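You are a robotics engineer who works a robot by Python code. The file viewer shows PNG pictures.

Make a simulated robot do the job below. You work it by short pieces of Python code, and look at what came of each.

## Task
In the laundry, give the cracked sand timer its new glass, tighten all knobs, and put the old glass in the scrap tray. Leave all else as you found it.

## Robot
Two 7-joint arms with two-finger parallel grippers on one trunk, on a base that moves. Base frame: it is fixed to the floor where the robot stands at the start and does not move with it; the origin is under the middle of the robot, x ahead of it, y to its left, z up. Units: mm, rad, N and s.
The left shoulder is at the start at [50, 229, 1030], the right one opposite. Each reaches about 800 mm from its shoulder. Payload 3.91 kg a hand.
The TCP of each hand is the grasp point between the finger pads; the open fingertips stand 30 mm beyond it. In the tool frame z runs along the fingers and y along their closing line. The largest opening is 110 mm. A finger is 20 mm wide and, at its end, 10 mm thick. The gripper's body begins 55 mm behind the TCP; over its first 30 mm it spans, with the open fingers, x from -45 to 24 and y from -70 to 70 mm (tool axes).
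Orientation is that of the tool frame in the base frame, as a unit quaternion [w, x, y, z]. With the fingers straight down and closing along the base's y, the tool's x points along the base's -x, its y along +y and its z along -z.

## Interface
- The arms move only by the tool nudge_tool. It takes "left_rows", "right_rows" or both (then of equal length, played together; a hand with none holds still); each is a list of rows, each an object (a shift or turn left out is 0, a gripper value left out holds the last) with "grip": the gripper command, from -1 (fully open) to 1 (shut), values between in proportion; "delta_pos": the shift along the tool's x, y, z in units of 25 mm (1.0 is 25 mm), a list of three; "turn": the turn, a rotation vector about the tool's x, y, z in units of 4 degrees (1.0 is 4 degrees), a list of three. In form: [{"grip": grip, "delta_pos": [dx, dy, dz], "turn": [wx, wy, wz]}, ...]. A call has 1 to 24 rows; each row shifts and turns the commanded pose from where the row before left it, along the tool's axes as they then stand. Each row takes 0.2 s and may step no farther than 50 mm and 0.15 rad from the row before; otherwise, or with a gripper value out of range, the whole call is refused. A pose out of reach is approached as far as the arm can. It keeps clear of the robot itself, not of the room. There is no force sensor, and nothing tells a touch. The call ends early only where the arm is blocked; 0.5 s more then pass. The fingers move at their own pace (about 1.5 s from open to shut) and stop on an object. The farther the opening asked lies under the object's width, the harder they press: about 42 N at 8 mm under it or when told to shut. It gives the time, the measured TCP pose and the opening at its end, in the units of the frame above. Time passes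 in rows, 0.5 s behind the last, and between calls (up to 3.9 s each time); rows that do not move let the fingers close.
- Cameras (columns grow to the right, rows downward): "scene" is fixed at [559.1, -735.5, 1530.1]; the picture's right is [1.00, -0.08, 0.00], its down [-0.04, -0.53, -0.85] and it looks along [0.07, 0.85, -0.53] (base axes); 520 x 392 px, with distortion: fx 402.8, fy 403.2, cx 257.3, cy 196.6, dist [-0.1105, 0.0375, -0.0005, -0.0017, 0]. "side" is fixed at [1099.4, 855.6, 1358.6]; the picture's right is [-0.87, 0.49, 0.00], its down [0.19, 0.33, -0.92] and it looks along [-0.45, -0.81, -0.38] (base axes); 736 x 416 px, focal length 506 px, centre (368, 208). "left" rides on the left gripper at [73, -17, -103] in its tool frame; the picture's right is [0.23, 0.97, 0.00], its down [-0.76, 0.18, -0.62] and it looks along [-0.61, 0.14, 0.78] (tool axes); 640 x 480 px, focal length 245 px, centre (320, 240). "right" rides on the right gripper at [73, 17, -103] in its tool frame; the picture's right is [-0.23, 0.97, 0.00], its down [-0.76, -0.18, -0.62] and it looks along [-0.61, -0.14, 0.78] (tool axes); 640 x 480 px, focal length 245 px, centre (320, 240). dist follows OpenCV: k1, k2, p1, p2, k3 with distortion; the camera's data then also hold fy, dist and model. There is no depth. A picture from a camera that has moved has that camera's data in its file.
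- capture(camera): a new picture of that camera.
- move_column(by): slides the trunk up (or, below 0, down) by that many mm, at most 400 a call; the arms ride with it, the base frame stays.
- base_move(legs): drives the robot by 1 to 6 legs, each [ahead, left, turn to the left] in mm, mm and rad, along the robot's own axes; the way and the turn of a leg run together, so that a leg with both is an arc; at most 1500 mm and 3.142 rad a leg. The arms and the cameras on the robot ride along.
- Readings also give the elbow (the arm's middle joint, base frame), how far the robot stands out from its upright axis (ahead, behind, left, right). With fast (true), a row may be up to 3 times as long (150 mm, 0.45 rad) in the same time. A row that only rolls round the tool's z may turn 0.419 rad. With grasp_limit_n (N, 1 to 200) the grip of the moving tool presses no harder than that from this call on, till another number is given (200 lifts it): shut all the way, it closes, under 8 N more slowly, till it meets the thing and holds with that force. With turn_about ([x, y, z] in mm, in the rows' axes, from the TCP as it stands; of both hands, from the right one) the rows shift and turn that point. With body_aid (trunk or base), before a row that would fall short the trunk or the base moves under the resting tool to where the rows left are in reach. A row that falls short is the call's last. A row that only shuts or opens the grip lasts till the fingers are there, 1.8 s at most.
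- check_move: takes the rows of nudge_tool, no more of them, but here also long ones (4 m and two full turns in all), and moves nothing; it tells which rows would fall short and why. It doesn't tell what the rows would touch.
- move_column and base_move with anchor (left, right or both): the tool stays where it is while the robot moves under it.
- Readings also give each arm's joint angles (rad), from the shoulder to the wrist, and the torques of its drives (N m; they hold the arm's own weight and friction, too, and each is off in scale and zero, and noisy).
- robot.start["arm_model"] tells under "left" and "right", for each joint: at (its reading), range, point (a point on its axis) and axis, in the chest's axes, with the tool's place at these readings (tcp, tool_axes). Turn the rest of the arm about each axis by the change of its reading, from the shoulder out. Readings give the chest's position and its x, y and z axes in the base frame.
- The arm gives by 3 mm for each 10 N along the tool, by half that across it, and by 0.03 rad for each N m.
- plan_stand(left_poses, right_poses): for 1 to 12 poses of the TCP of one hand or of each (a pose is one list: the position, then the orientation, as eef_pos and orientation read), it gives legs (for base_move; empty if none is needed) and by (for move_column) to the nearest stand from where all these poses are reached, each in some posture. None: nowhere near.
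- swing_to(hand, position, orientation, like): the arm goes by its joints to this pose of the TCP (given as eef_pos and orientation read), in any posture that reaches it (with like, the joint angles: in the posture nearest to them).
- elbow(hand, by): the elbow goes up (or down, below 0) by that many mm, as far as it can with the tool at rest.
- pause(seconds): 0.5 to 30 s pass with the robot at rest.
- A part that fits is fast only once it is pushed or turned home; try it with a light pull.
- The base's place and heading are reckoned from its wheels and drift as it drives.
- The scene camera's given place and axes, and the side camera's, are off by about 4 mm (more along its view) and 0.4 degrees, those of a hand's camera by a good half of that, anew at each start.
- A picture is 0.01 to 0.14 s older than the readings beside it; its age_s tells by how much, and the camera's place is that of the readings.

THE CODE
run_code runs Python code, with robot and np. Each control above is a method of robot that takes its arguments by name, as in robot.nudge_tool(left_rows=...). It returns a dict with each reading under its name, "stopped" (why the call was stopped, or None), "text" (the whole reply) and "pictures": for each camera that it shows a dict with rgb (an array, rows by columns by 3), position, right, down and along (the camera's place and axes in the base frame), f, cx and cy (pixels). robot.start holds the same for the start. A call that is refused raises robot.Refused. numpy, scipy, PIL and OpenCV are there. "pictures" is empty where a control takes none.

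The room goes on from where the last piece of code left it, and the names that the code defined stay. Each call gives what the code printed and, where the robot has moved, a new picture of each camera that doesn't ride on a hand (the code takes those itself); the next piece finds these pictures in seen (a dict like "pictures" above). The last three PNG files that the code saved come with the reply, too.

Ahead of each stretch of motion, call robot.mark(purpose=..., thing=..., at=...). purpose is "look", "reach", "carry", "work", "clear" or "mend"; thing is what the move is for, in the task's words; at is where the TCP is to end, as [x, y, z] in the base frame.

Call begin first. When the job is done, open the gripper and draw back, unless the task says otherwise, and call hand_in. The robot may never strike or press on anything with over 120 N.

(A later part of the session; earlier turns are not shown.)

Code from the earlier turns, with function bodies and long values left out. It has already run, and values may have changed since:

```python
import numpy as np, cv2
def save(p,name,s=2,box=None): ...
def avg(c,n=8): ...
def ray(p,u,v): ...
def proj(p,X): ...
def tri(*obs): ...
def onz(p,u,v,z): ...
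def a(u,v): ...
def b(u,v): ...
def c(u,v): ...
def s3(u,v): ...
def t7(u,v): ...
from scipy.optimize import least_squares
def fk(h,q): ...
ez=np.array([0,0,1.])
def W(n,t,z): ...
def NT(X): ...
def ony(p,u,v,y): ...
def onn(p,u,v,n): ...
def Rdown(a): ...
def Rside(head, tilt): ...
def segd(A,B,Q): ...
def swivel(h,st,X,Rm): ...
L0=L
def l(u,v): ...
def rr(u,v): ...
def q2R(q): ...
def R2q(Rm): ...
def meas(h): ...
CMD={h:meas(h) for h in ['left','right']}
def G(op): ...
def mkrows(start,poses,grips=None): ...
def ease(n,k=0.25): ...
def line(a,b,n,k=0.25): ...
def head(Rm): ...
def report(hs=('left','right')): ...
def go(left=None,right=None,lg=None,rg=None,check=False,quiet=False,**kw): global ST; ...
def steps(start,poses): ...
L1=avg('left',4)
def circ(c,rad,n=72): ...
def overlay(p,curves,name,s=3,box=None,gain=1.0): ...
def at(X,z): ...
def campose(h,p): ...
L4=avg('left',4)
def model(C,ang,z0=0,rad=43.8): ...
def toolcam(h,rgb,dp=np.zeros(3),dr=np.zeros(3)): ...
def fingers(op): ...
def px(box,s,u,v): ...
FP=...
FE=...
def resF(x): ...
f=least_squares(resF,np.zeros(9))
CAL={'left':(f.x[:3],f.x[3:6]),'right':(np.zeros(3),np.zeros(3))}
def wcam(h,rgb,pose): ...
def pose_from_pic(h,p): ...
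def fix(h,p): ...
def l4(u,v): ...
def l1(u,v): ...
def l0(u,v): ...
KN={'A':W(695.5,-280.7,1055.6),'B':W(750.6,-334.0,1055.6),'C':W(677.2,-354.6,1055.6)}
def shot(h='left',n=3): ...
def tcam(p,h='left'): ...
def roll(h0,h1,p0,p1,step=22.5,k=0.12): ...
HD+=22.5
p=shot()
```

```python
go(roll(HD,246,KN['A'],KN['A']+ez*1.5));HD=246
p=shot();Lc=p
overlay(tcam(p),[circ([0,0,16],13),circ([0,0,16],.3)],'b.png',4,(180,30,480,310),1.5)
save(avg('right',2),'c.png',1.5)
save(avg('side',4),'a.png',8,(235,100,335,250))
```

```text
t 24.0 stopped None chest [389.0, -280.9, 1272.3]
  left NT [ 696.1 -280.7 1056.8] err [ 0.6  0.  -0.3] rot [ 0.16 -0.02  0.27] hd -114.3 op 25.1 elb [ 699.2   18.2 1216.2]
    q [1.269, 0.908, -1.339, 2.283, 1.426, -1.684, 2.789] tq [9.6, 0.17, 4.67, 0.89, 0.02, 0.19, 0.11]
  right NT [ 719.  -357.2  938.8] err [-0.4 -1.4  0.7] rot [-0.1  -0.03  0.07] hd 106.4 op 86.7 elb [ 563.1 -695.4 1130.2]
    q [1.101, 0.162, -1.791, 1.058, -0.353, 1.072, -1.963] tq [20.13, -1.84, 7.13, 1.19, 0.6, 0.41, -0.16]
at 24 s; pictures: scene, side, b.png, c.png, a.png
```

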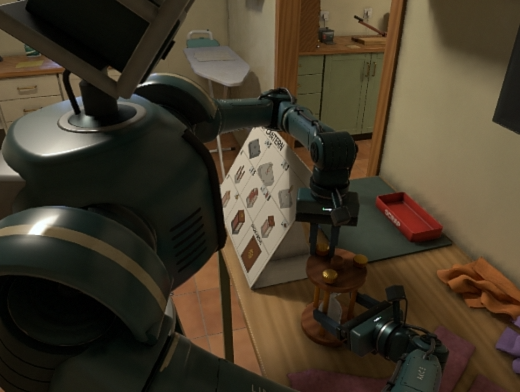

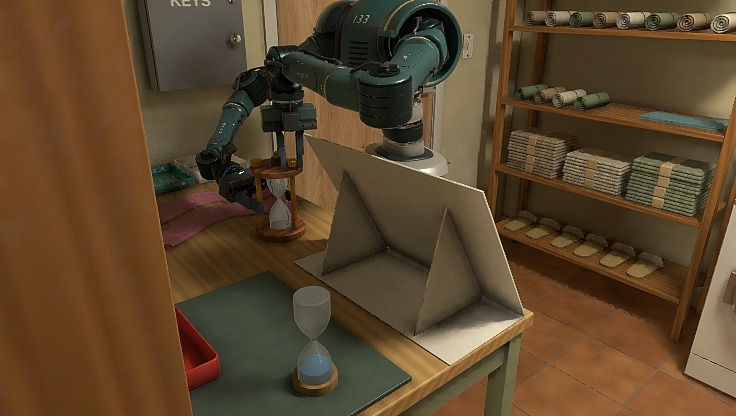

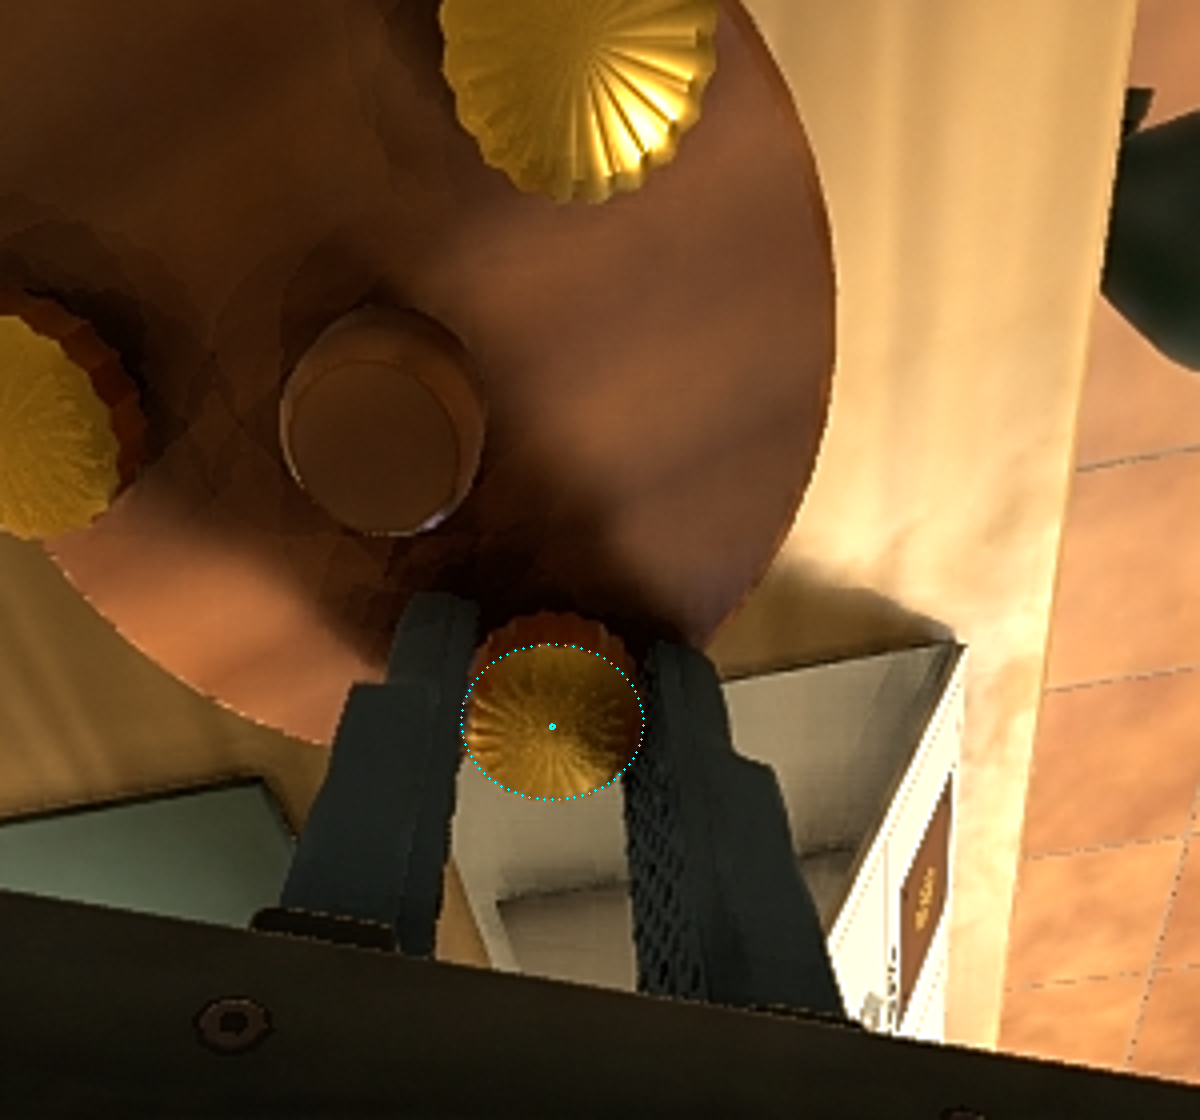

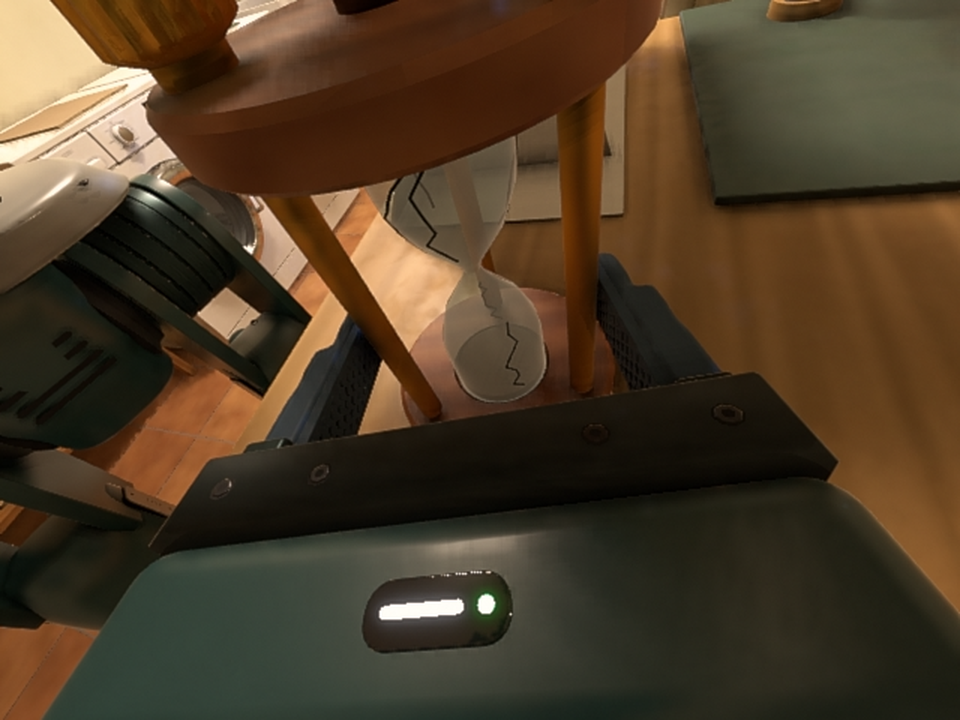

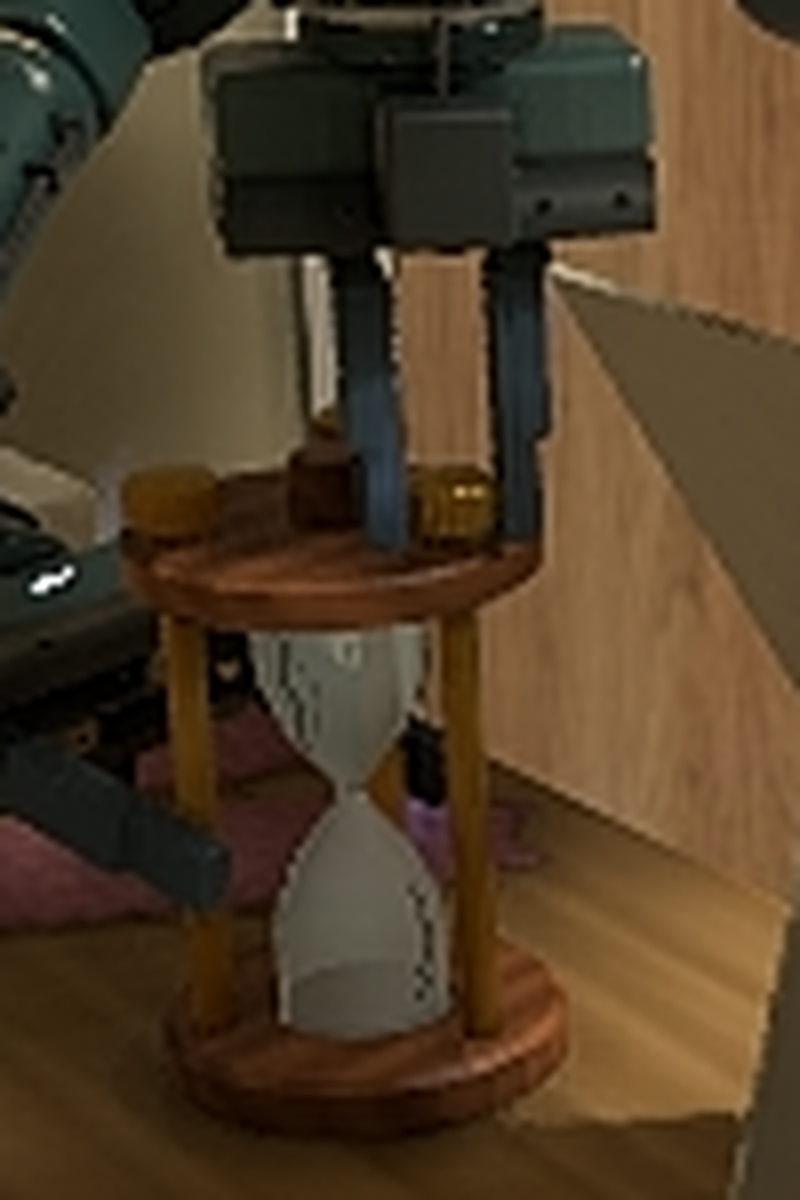

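```python
ST=robot.elbow(hand='left',by=220);report(['left'])
Rbefore=avg('right',3)
go(line(CMD['left'],(KN['A']+ez*5,Rdown(HD)),2))
p=shot();Ld=p
overlay(tcam(p),[circ([0,0,16],13),circ([0,0,16],.3)],'b.png',4,(180,30,480,310),1.5)
Rafter=avg('right',3)
def flow(a,b,boxes):
    o=[]
    for x0,y0,x1,y1 in boxes:
        A=cv2.cvtColor(a['rgb'],cv2.COLOR_RGB2GRAY).astype(np.float32);B=cv2.cvtColor(b['rgb'],cv2.COLOR_RGB2GRAY).astype(np.float32)
        M=np.array([[1,0,x0],[0,1,y0]],np.float32)
        try:
            cc,M=cv2.findTransformECC(A[y0:y1,x0:x1],B,M,cv2.MOTION_TRANSLATION,(3,100,1e-5),None,3);o.append((round(float(M[0,2]-x0),2),round(float(M[1,2]-y0),2),round(cc,2)))
        except Exception as e:o.append(None)
    return o
print('right cam: mat corner, plate edge',flow(Rbefore,Rafter,[(455,115,505,150),(90,50,150,110)]))
print('left cam: handle, knob',flow(Lc,Ld,[(245,100,305,170),(300,195,335,230)]))
save(avg('side',4),'a.png',8,(235,100,335,250))
```

```text
t 26.1 stopped None chest [388.9, -281.1, 1272.0]
  left NT [ 696.1 -280.9 1056.8] err [ 0.6 -0.2 -0.3] rot [0.18 0.14 0.27] hd -114.3 op 25.1 elb [ 686.1  -53.1 1442.3]
    q [2.318, 0.583, -2.529, 2.283, 1.812, -0.845, 2.749] tq [9.25, -2.66, 3.22, -1.32, -0.1, -0.11, 0.05]
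t 27.0 stopped None chest [388.9, -281.1, 1272.7]
  left NT [ 697.  -282.2 1056.8] err [ 1.5 -1.5 -3.8] rot [-0.18 -0.14  0.27] hd -114.3 op 25.1 elb [ 689.3  -47.5 1434.1]
    q [2.283, 0.614, -2.482, 2.279, 1.787, -0.899, 2.763] tq [12.01, -1.53, 5.0, -1.48, 0.17, -0.04, -0.01]
  right NT [ 719.3 -357.1  939. ] err [-0.1 -1.3  0.9] rot [ 0.11  0.42 -0.06] hd 107.0 op 86.7 elb [ 557.  -692.8 1127.2]
    q [1.093, 0.159, -1.785, 1.045, -0.349, 1.082, -1.974] tq [20.04, -1.53, 6.33, 1.51, 0.43, -0.01, -0.03]
right cam: mat corner, plate edge [(-0.24, 2.22, 0.99), (0.83, 1.32, 0.99)]
left cam: handle, knob [(0.43, -0.96, 0.95), (0.04, -0.17, 0.98)]
at 27 s; pictures: scene, side, b.png, a.png
```

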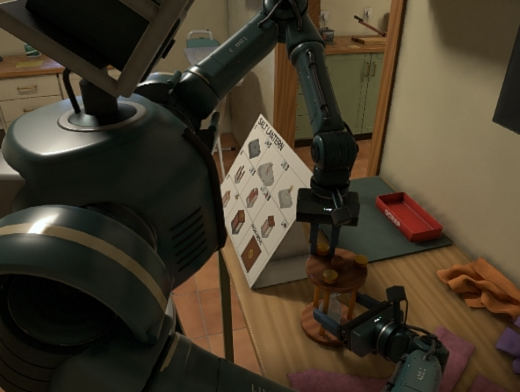

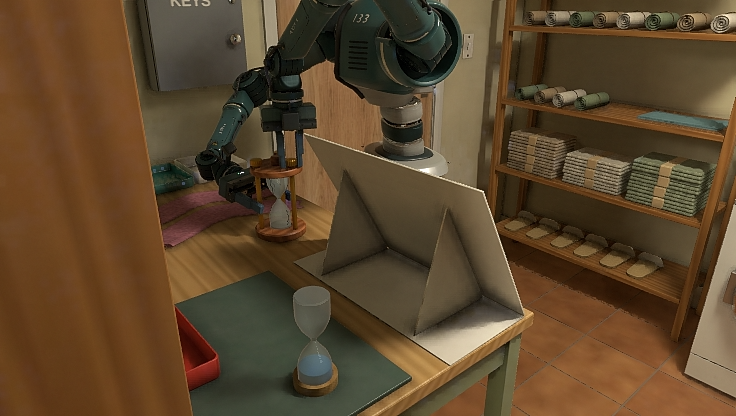

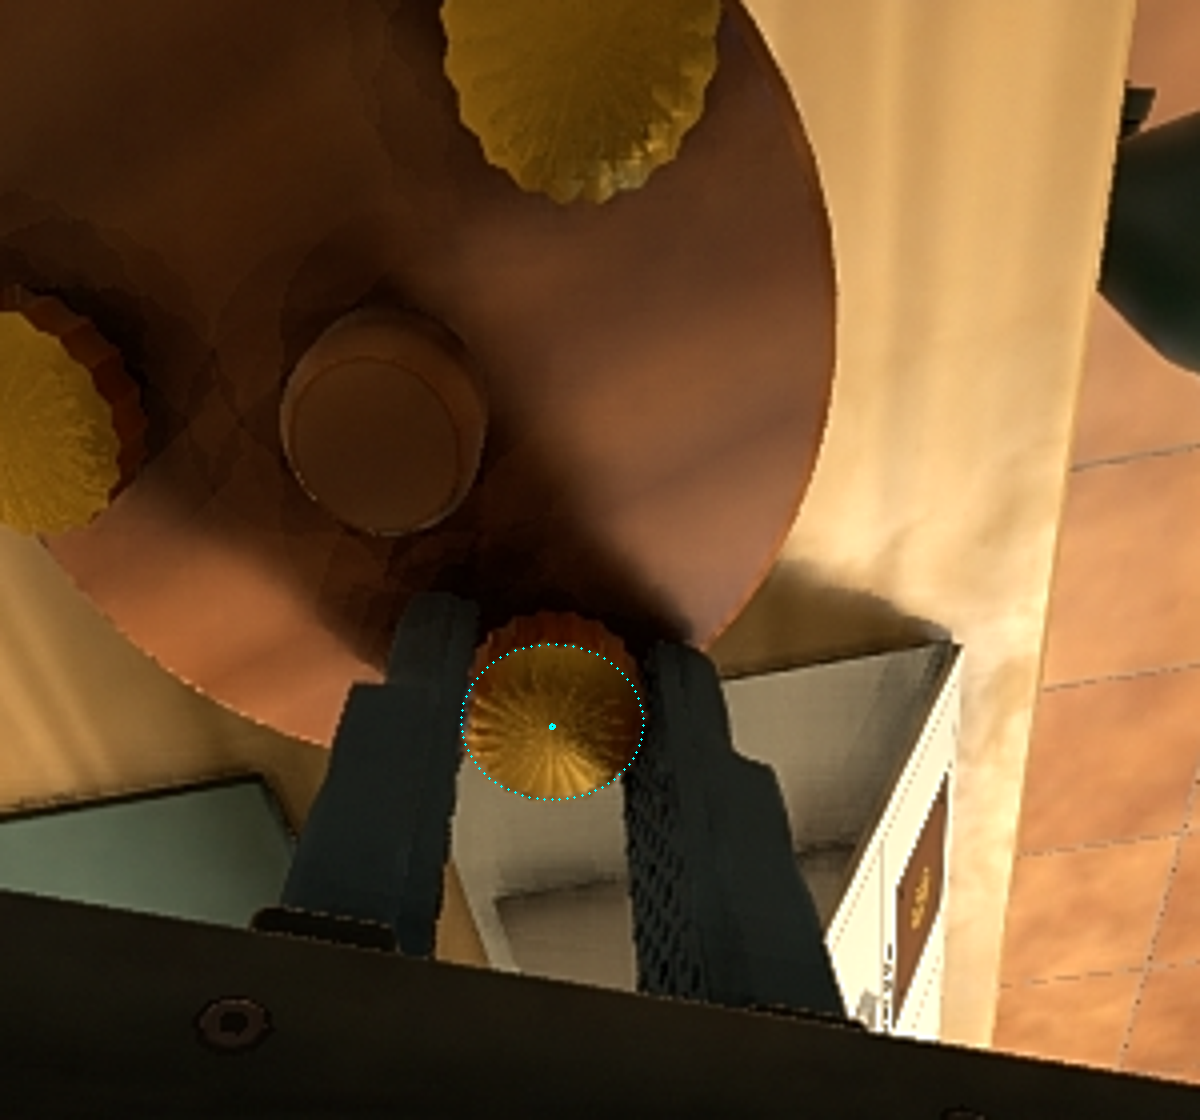

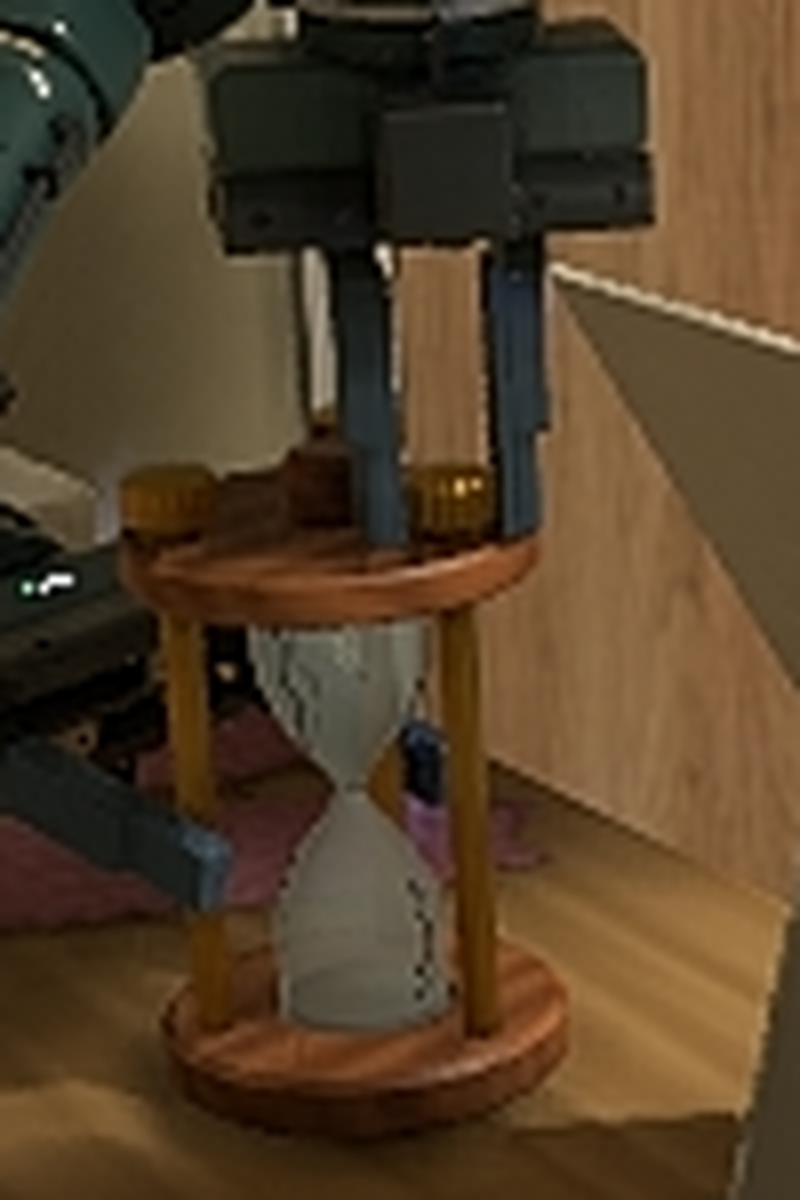

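```python
def rewind(P,h1,op=33,close=True):
    global HD
    ps=[(P,Rdown(HD))];gs=[None]
    if np.linalg.norm(CMD['left'][0]-P)<0.01: ps=[];gs=[]
    ps+=[(P,Rdown(HD))];gs+=[G(op)]
    rl=roll(HD,h1,P,P);ps+=rl;gs+=[None]*len(rl)
    if close: ps+=[ps[-1]];gs+=[G(12)]
    go(ps,lg=gs,quiet=True);HD=h1;report(['left'])
rewind(KN['A']+ez*2,-74)
p=shot();overlay(tcam(p),[circ([0,0,16],13),circ([0,0,16],.3)],'a.png',8,(250,180,400,310),1.5)
go(roll(HD,246,KN['A']+ez*2,KN['A']+ez*5.5));HD=246
p=shot();Le=p
overlay(tcam(p),[circ([0,0,16],13),circ([0,0,16],.3)],'b.png',4,(180,30,480,310),1.5)
print('left cam: handle, knob',flow(Lc,Le,[(245,100,305,170),(300,195,335,230)]))
```

```text
t 31.7 stopped None chest [388.5, -280.2, 1274.6]
  left NT [ 697.5 -280.8 1056. ] err [ 2.  -0.1 -1.6] rot [0.16 0.04 0.45] hd -74.4 op 25.2 elb [ 703.3    3.3 1347.8]
    q [1.957, 0.834, -2.108, 2.283, 1.609, -1.222, -2.77] tq [9.75, -1.41, 4.09, -0.27, -0.06, 0.05, 0.05]
t 35.3 stopped None chest [388.7, -280.3, 1272.9]
  left NT [ 697.4 -281.1 1058.3] err [ 1.9 -0.4 -2.8] rot [-0.25 -0.05 -0.14] hd -113.9 op 25.1 elb [ 701.6   -7.3 1374.8]
    q [2.077, 0.778, -2.232, 2.281, 1.669, -1.131, 2.81] tq [12.0, -2.15, 5.03, -0.48, 0.0, -0.18, 0.03]
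  right NT [ 719.3 -356.8  938.9] err [-0.2 -1.   0.8] rot [-0.19  0.42  0.16] hd 106.1 op 86.7 elb [ 556.2 -688.5 1129.5]
    q [1.093, 0.159, -1.785, 1.045, -0.349, 1.082, -1.97] tq [19.85, -1.29, 6.61, 2.06, 0.35, 0.16, -0.17]
left cam: handle, knob [(0.26, -1.3, 0.49), (0.36, 0.29, 0.96)]
at 35 s; pictures: scene, side, a.png, b.png
```

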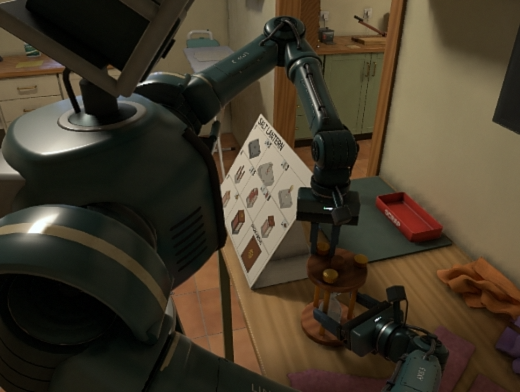

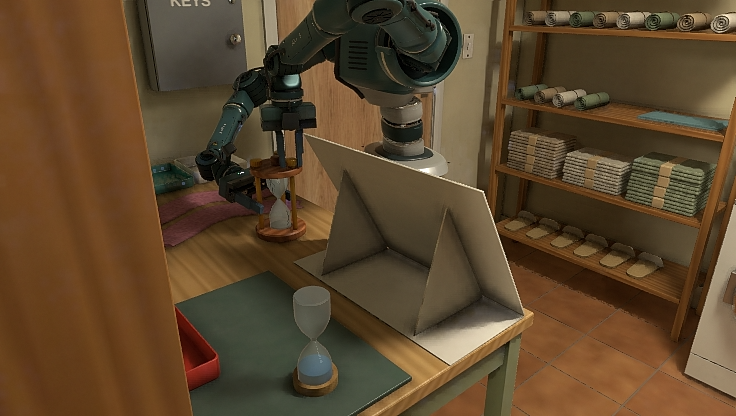

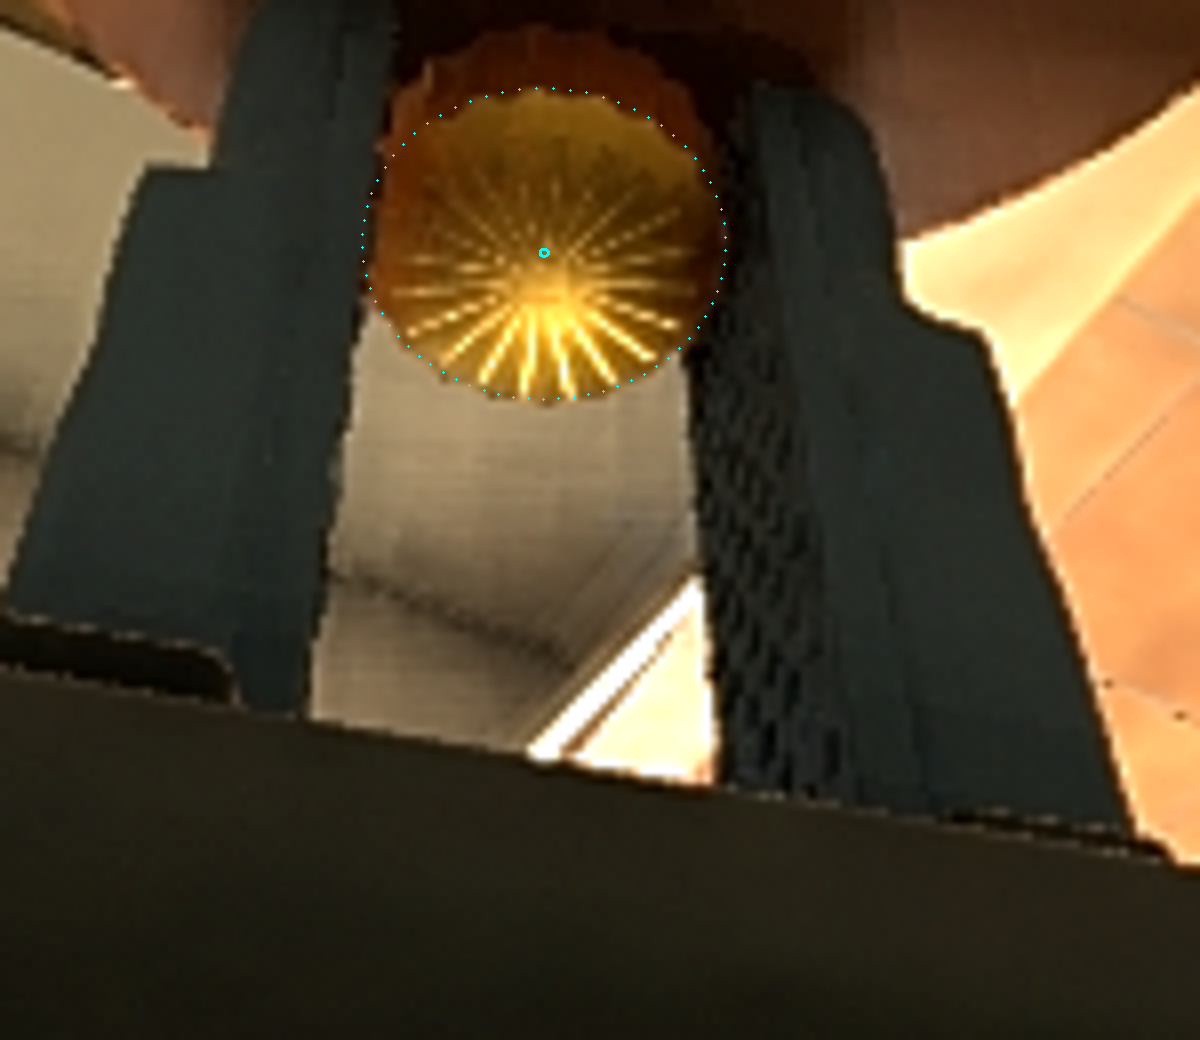

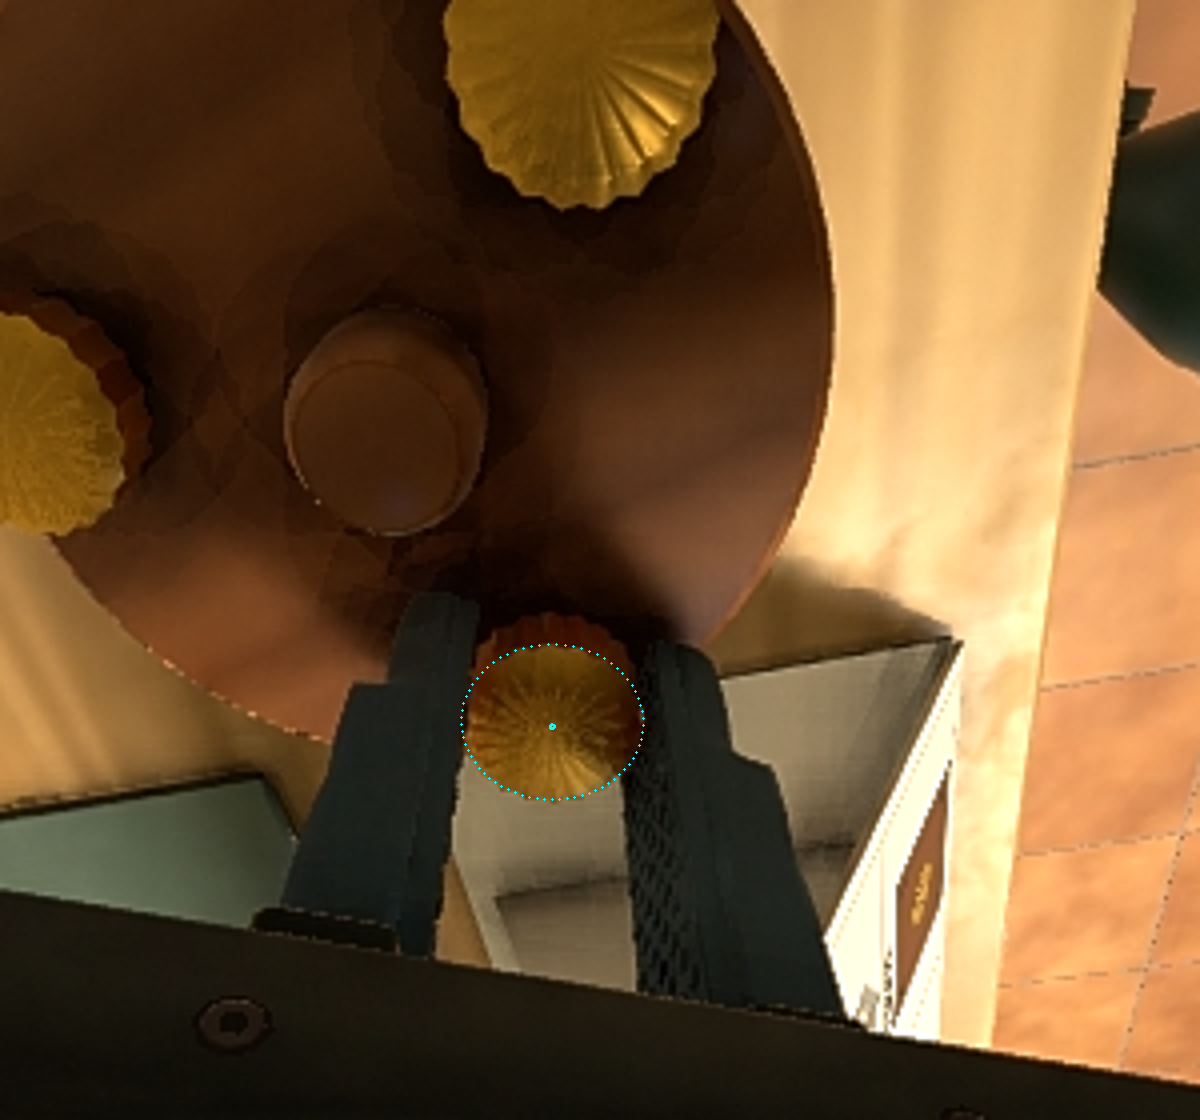

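```python
rewind(KN['A']+ez*3.5,-74,close=False)
p=shot();overlay(tcam(p),[circ([0,0,16],13),circ([0,0,16],.3)],'a.png',8,(250,180,400,310),1.5)
pp=pose_from_pic('left',robot.capture(camera='left')['pictures']['left']);print(NT(pp[0]))
ks={k:W(*x,1038) for k,x in [('A',(696.5,-280.7)),('B',(751.6,-334.0)),('C',(678.2,-354.6))]}
overlay(p,[circ(ks['A']+ez*3,13),circ(ks['B'],13),circ(ks['C'],13),circ(W(708.8,-323,1042),9)],'b.png',3,(130,0,560,310),1.5)
```

```text
t 39.5 stopped None chest [388.4, -280.2, 1272.6]
  left NT [ 696.4 -281.8 1057.4] err [ 0.9 -1.1 -1.7] rot [ 0.23 -0.28  0.29] hd -74.3 op 32.6 elb [ 703.3    2.6 1346.1]
    q [1.96, 0.833, -2.098, 2.286, 1.616, -1.232, -2.763] tq [9.52, -2.06, 4.34, -0.08, -0.15, -0.07, 0.01]
[ 695.3 -280.6 1057.2]
at 39 s; pictures: scene, side, a.png, b.png
```

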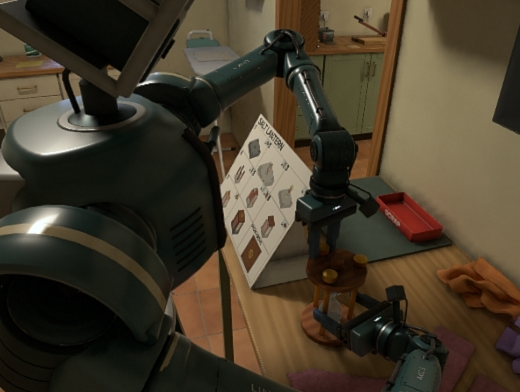

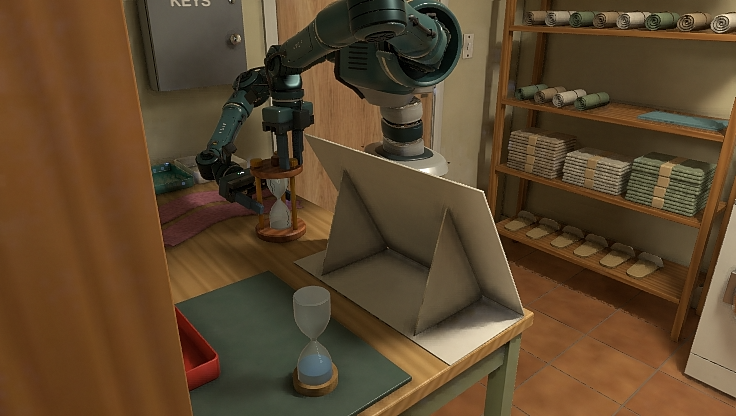

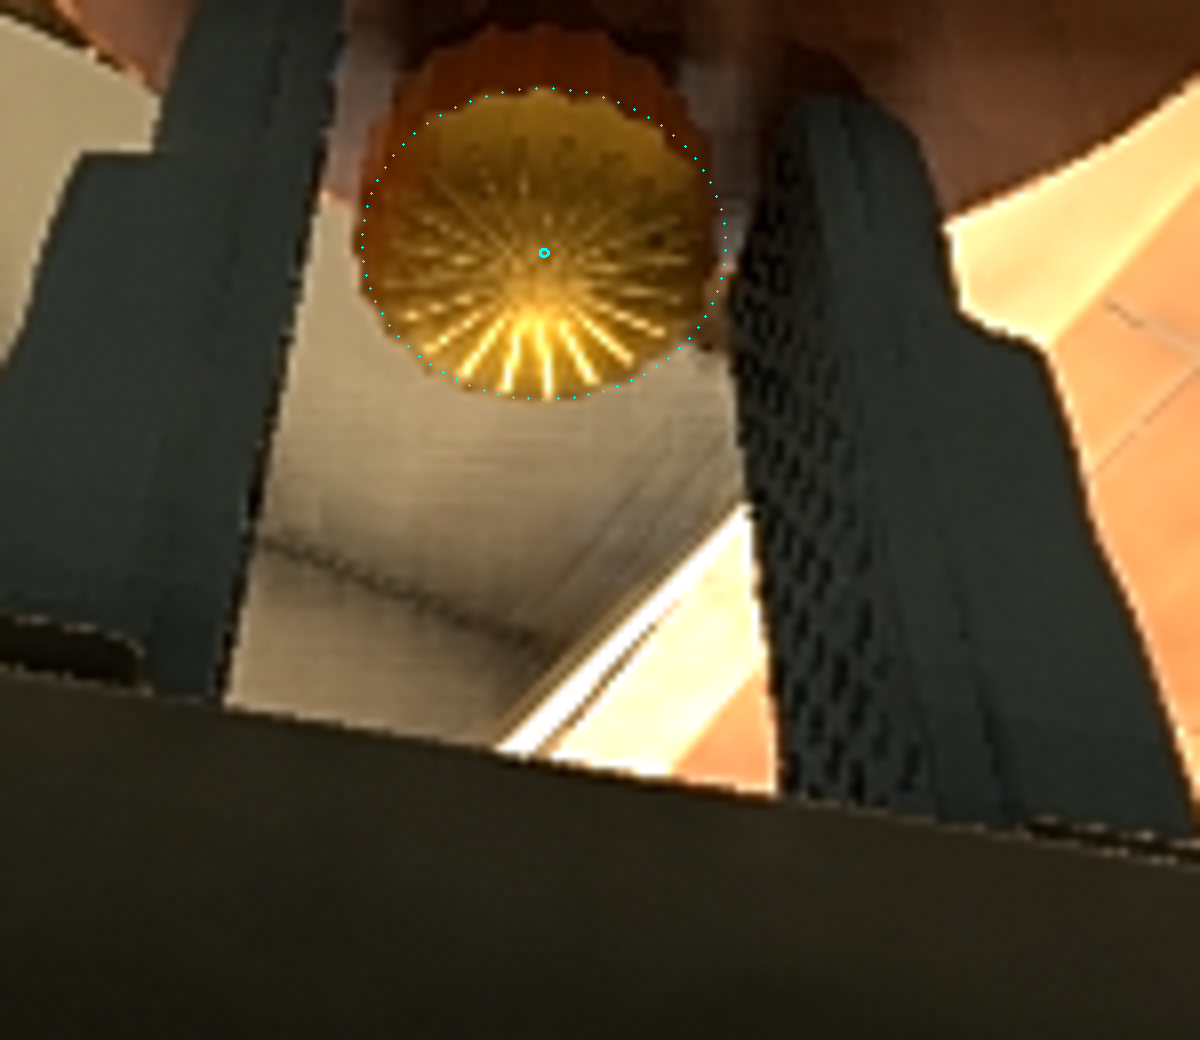

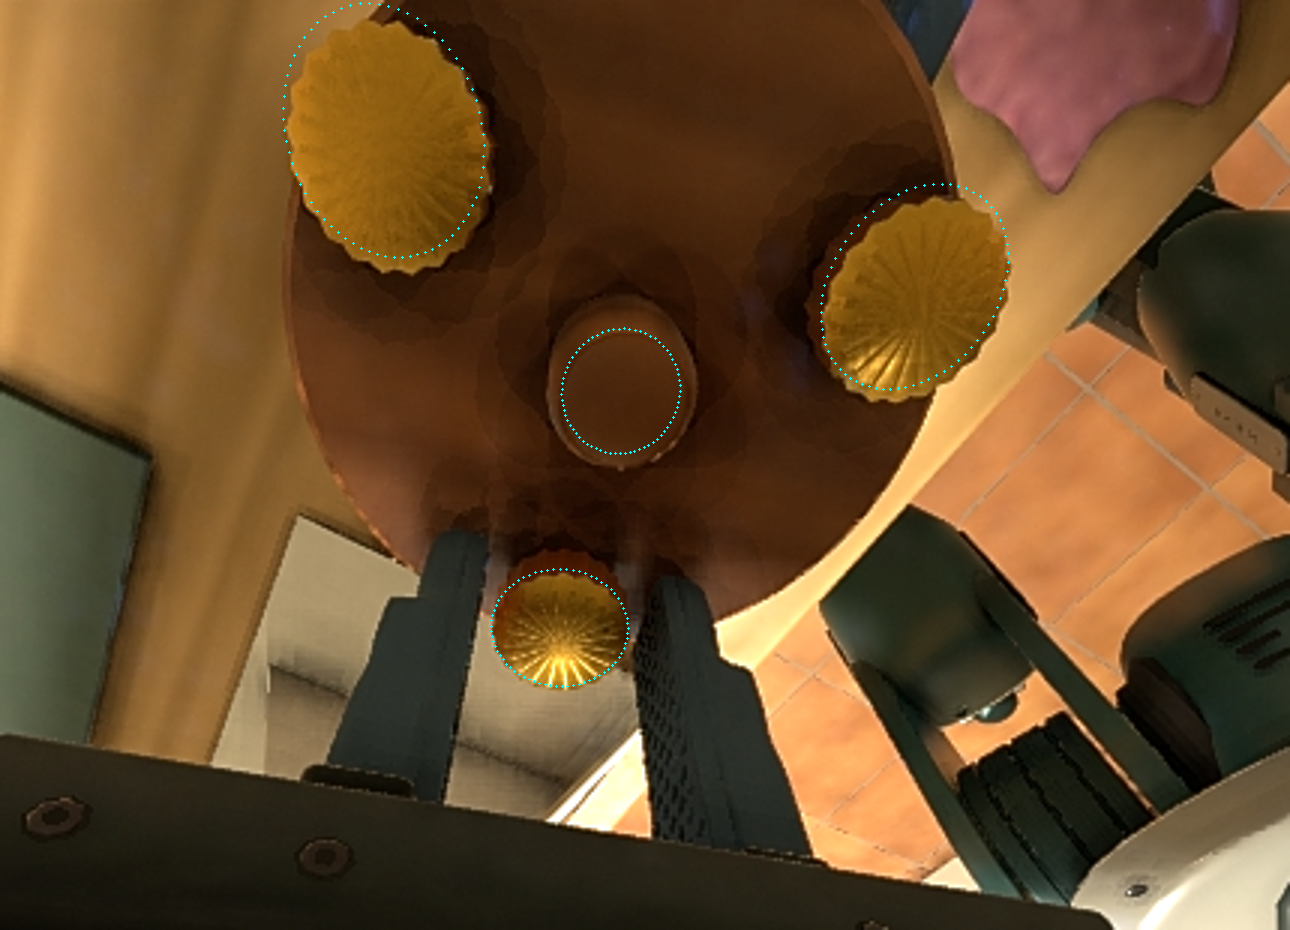

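```python
go([CMD['left']],lg=[G(12)],quiet=True);report(['left'])
z=3.5
for h1,z1 in [(33,7.0),(140,7.6),(246,8.2)]:
    go(roll(HD,h1,KN['A']+ez*z,KN['A']+ez*z1),quiet=True);HD=h1;z=z1;report(['left'])
    if meas('left')[0][2]-CMD['left'][0][2]>-2.2 and ST['left_joint torques'][0]<10.6: print('maybe free');break
p=shot();Lf=p
overlay(tcam(p),[circ([0,0,16],13),circ([0,0,16],.3)],'b.png',4,(180,30,480,310),1.5)
save(avg('side',4),'a.png',8,(235,100,335,250))
```

```text
t 40.0 stopped None chest [388.4, -280.1, 1272.6]
  left NT [ 696.8 -281.6 1057.4] err [ 1.3 -0.9 -1.7] rot [ 0.35 -0.08  0.29] hd -74.3 op 24.5 elb [ 703.3    2.6 1346.1]
    q [1.96, 0.833, -2.098, 2.286, 1.616, -1.234, -2.765] tq [9.84, -2.41, 4.19, 0.13, 0.08, 0.09, 0.11]
t 41.6 stopped None chest [389.4, -280.4, 1273.0]
  left NT [ 696.9 -281.2 1058. ] err [ 1.4 -0.5 -4.6] rot [0.38 0.28 0.15] hd 32.8 op 24.5 elb [ 704.1   -1.6 1357.4]
    q [2.004, 0.813, -2.142, 2.279, 1.644, -1.204, -0.902] tq [11.47, -1.85, 5.74, -0.32, 0.19, -0.14, 0.01]
t 43.2 stopped None chest [387.4, -279.8, 1272.5]
  left NT [ 696.8 -282.2 1059.4] err [ 1.3 -1.5 -3.8] rot [-0.22  0.06  0.05] hd 139.9 op 24.5 elb [ 703.3   -4.8 1365.2]
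    q [2.032, 0.805, -2.173, 2.283, 1.649, -1.178, 0.965] tq [11.44, -2.1, 5.87, -1.1, -0.1, -0.11, 0.01]
t 44.9 stopped None chest [387.5, -279.8, 1272.0]
  left NT [ 697.2 -282.6 1059.6] err [ 1.7 -1.9 -4.2] rot [-0.27 -0.21  0.02] hd -114.0 op 24.5 elb [ 702.1   -6.2 1367. ]
    q [2.033, 0.803, -2.173, 2.279, 1.658, -1.18, 2.81] tq [11.55, -1.19, 5.33, -0.33, -0.03, -0.17, 0.04]
at 45 s; pictures: scene, side, b.png, a.png
```

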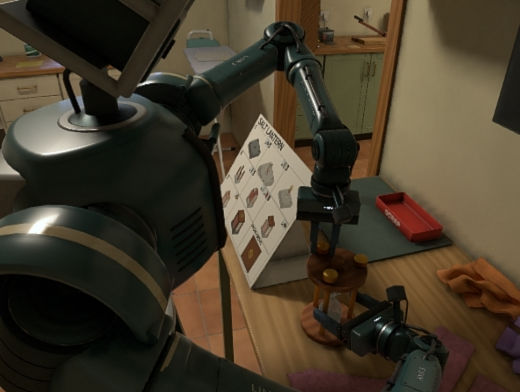

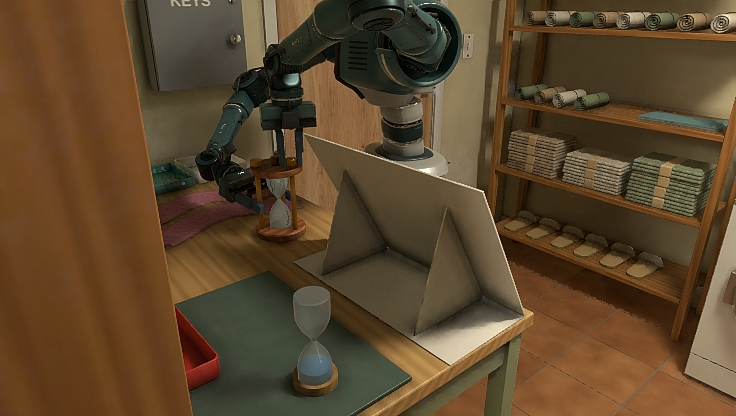

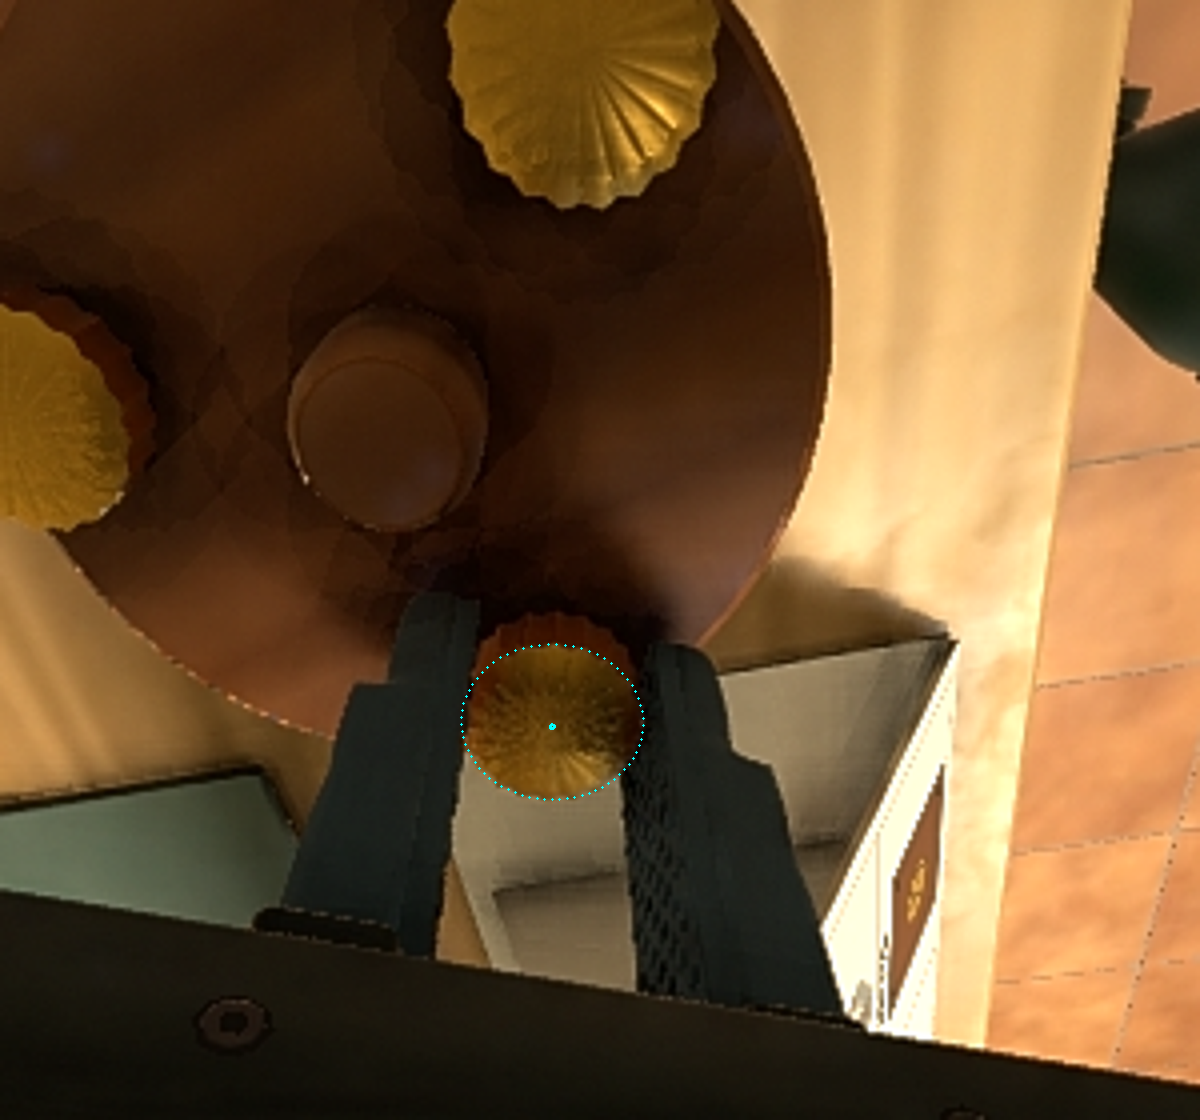

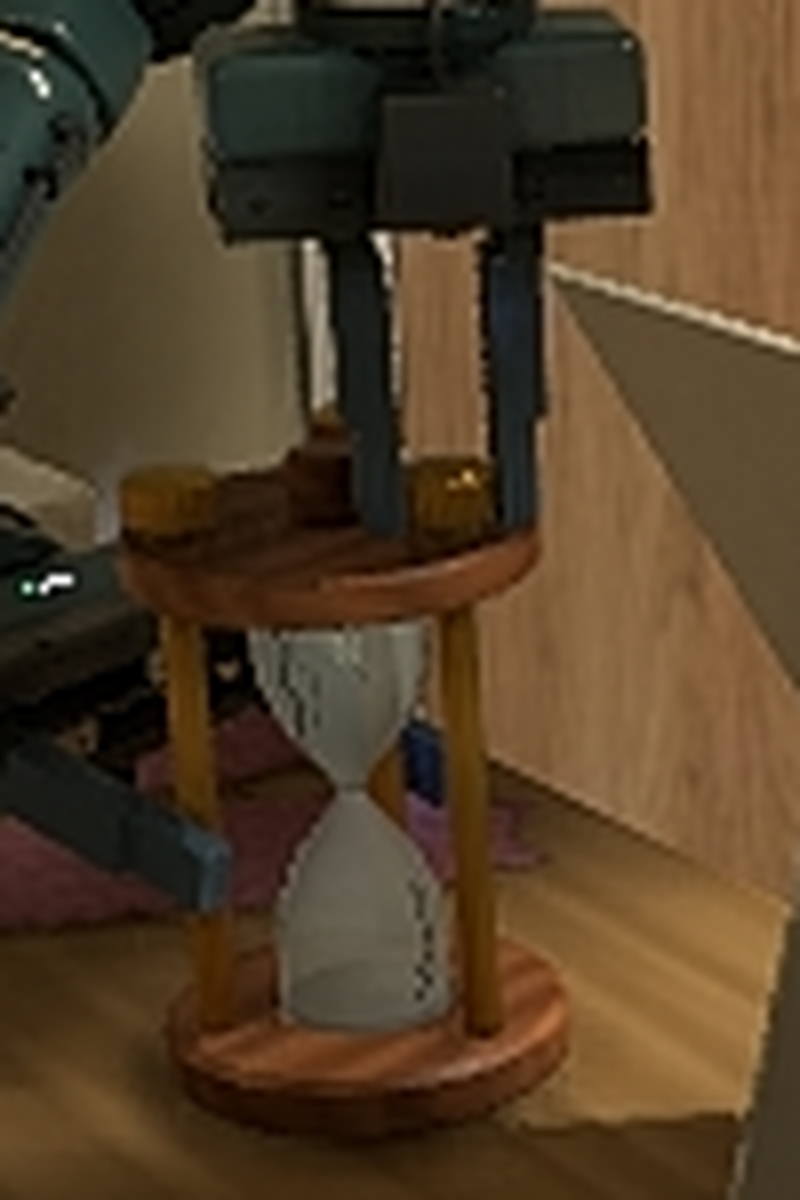

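```python
rewind(KN['A']+ez*5,-74)
z=5
for h1,z1 in [(66,8.4),(156,8.8),(246,9.2)]:
    go(roll(HD,h1,KN['A']+ez*z,KN['A']+ez*z1),quiet=True);HD=h1;z=z1;report(['left'])
    if meas('left')[0][2]-CMD['left'][0][2]>-2.6 and ST['left_joint torques'][0]<10.8: print('maybe free');break
p=shot();Lf=p
overlay(tcam(p),[circ([0,0,16],13),circ([0,0,16],.3)],'b.png',4,(180,30,480,310),1.5)
save(avg('side',4),'a.png',8,(235,100,335,250))
```

```text
t 50.0 stopped None chest [388.5, -279.9, 1268.6]
  left NT [ 696.6 -282.1 1059. ] err [ 1.1 -1.4 -1.6] rot [ 0.23 -0.28 -0.13] hd -73.9 op 24.5 elb [ 704.9    4.7 1345.5]
    q [1.953, 0.841, -2.075, 2.285, 1.625, -1.251, -2.763] tq [9.83, -1.55, 3.89, 0.81, 0.32, -0.06, 0.1]
t 51.9 stopped None chest [388.5, -279.1, 1274.2]
  left NT [ 695.8 -280.1 1061. ] err [ 0.3  0.6 -3. ] rot [ 0.23 -0.11 -0.21] hd 66.2 op 24.5 elb [ 702.2    2.1 1351.5]
    q [1.972, 0.84, -2.101, 2.286, 1.63, -1.23, -0.325] tq [9.46, -2.19, 4.35, -0.61, 0.05, -0.05, 0.05]
t 53.3 stopped None chest [388.4, -279.2, 1274.2]
  left NT [ 695.3 -280.4 1061.4] err [-0.2  0.3 -3. ] rot [ 0.01  0.11 -0.17] hd 156.2 op 24.5 elb [ 702.4   -2.7 1354.2]
    q [2.012, 0.82, -2.145, 2.286, 1.646, -1.201, 1.243] tq [9.69, -1.58, 4.36, -0.64, 0.0, 0.0, 0.04]
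t 54.7 stopped None chest [387.8, -280.2, 1272.1]
  left NT [ 695.3 -281.2 1062.6] err [-0.2 -0.5 -2.2] rot [-0.23  0.11  0.02] hd -114.0 op 24.5 elb [ 701.    -3.8 1368.7]
    q [2.059, 0.803, -2.192, 2.285, 1.674, -1.166, 2.801] tq [9.61, -2.1, 4.16, -0.6, -0.05, -0.05, 0.09]
maybe free
at 55 s; pictures: scene, side, b.png, a.png
```

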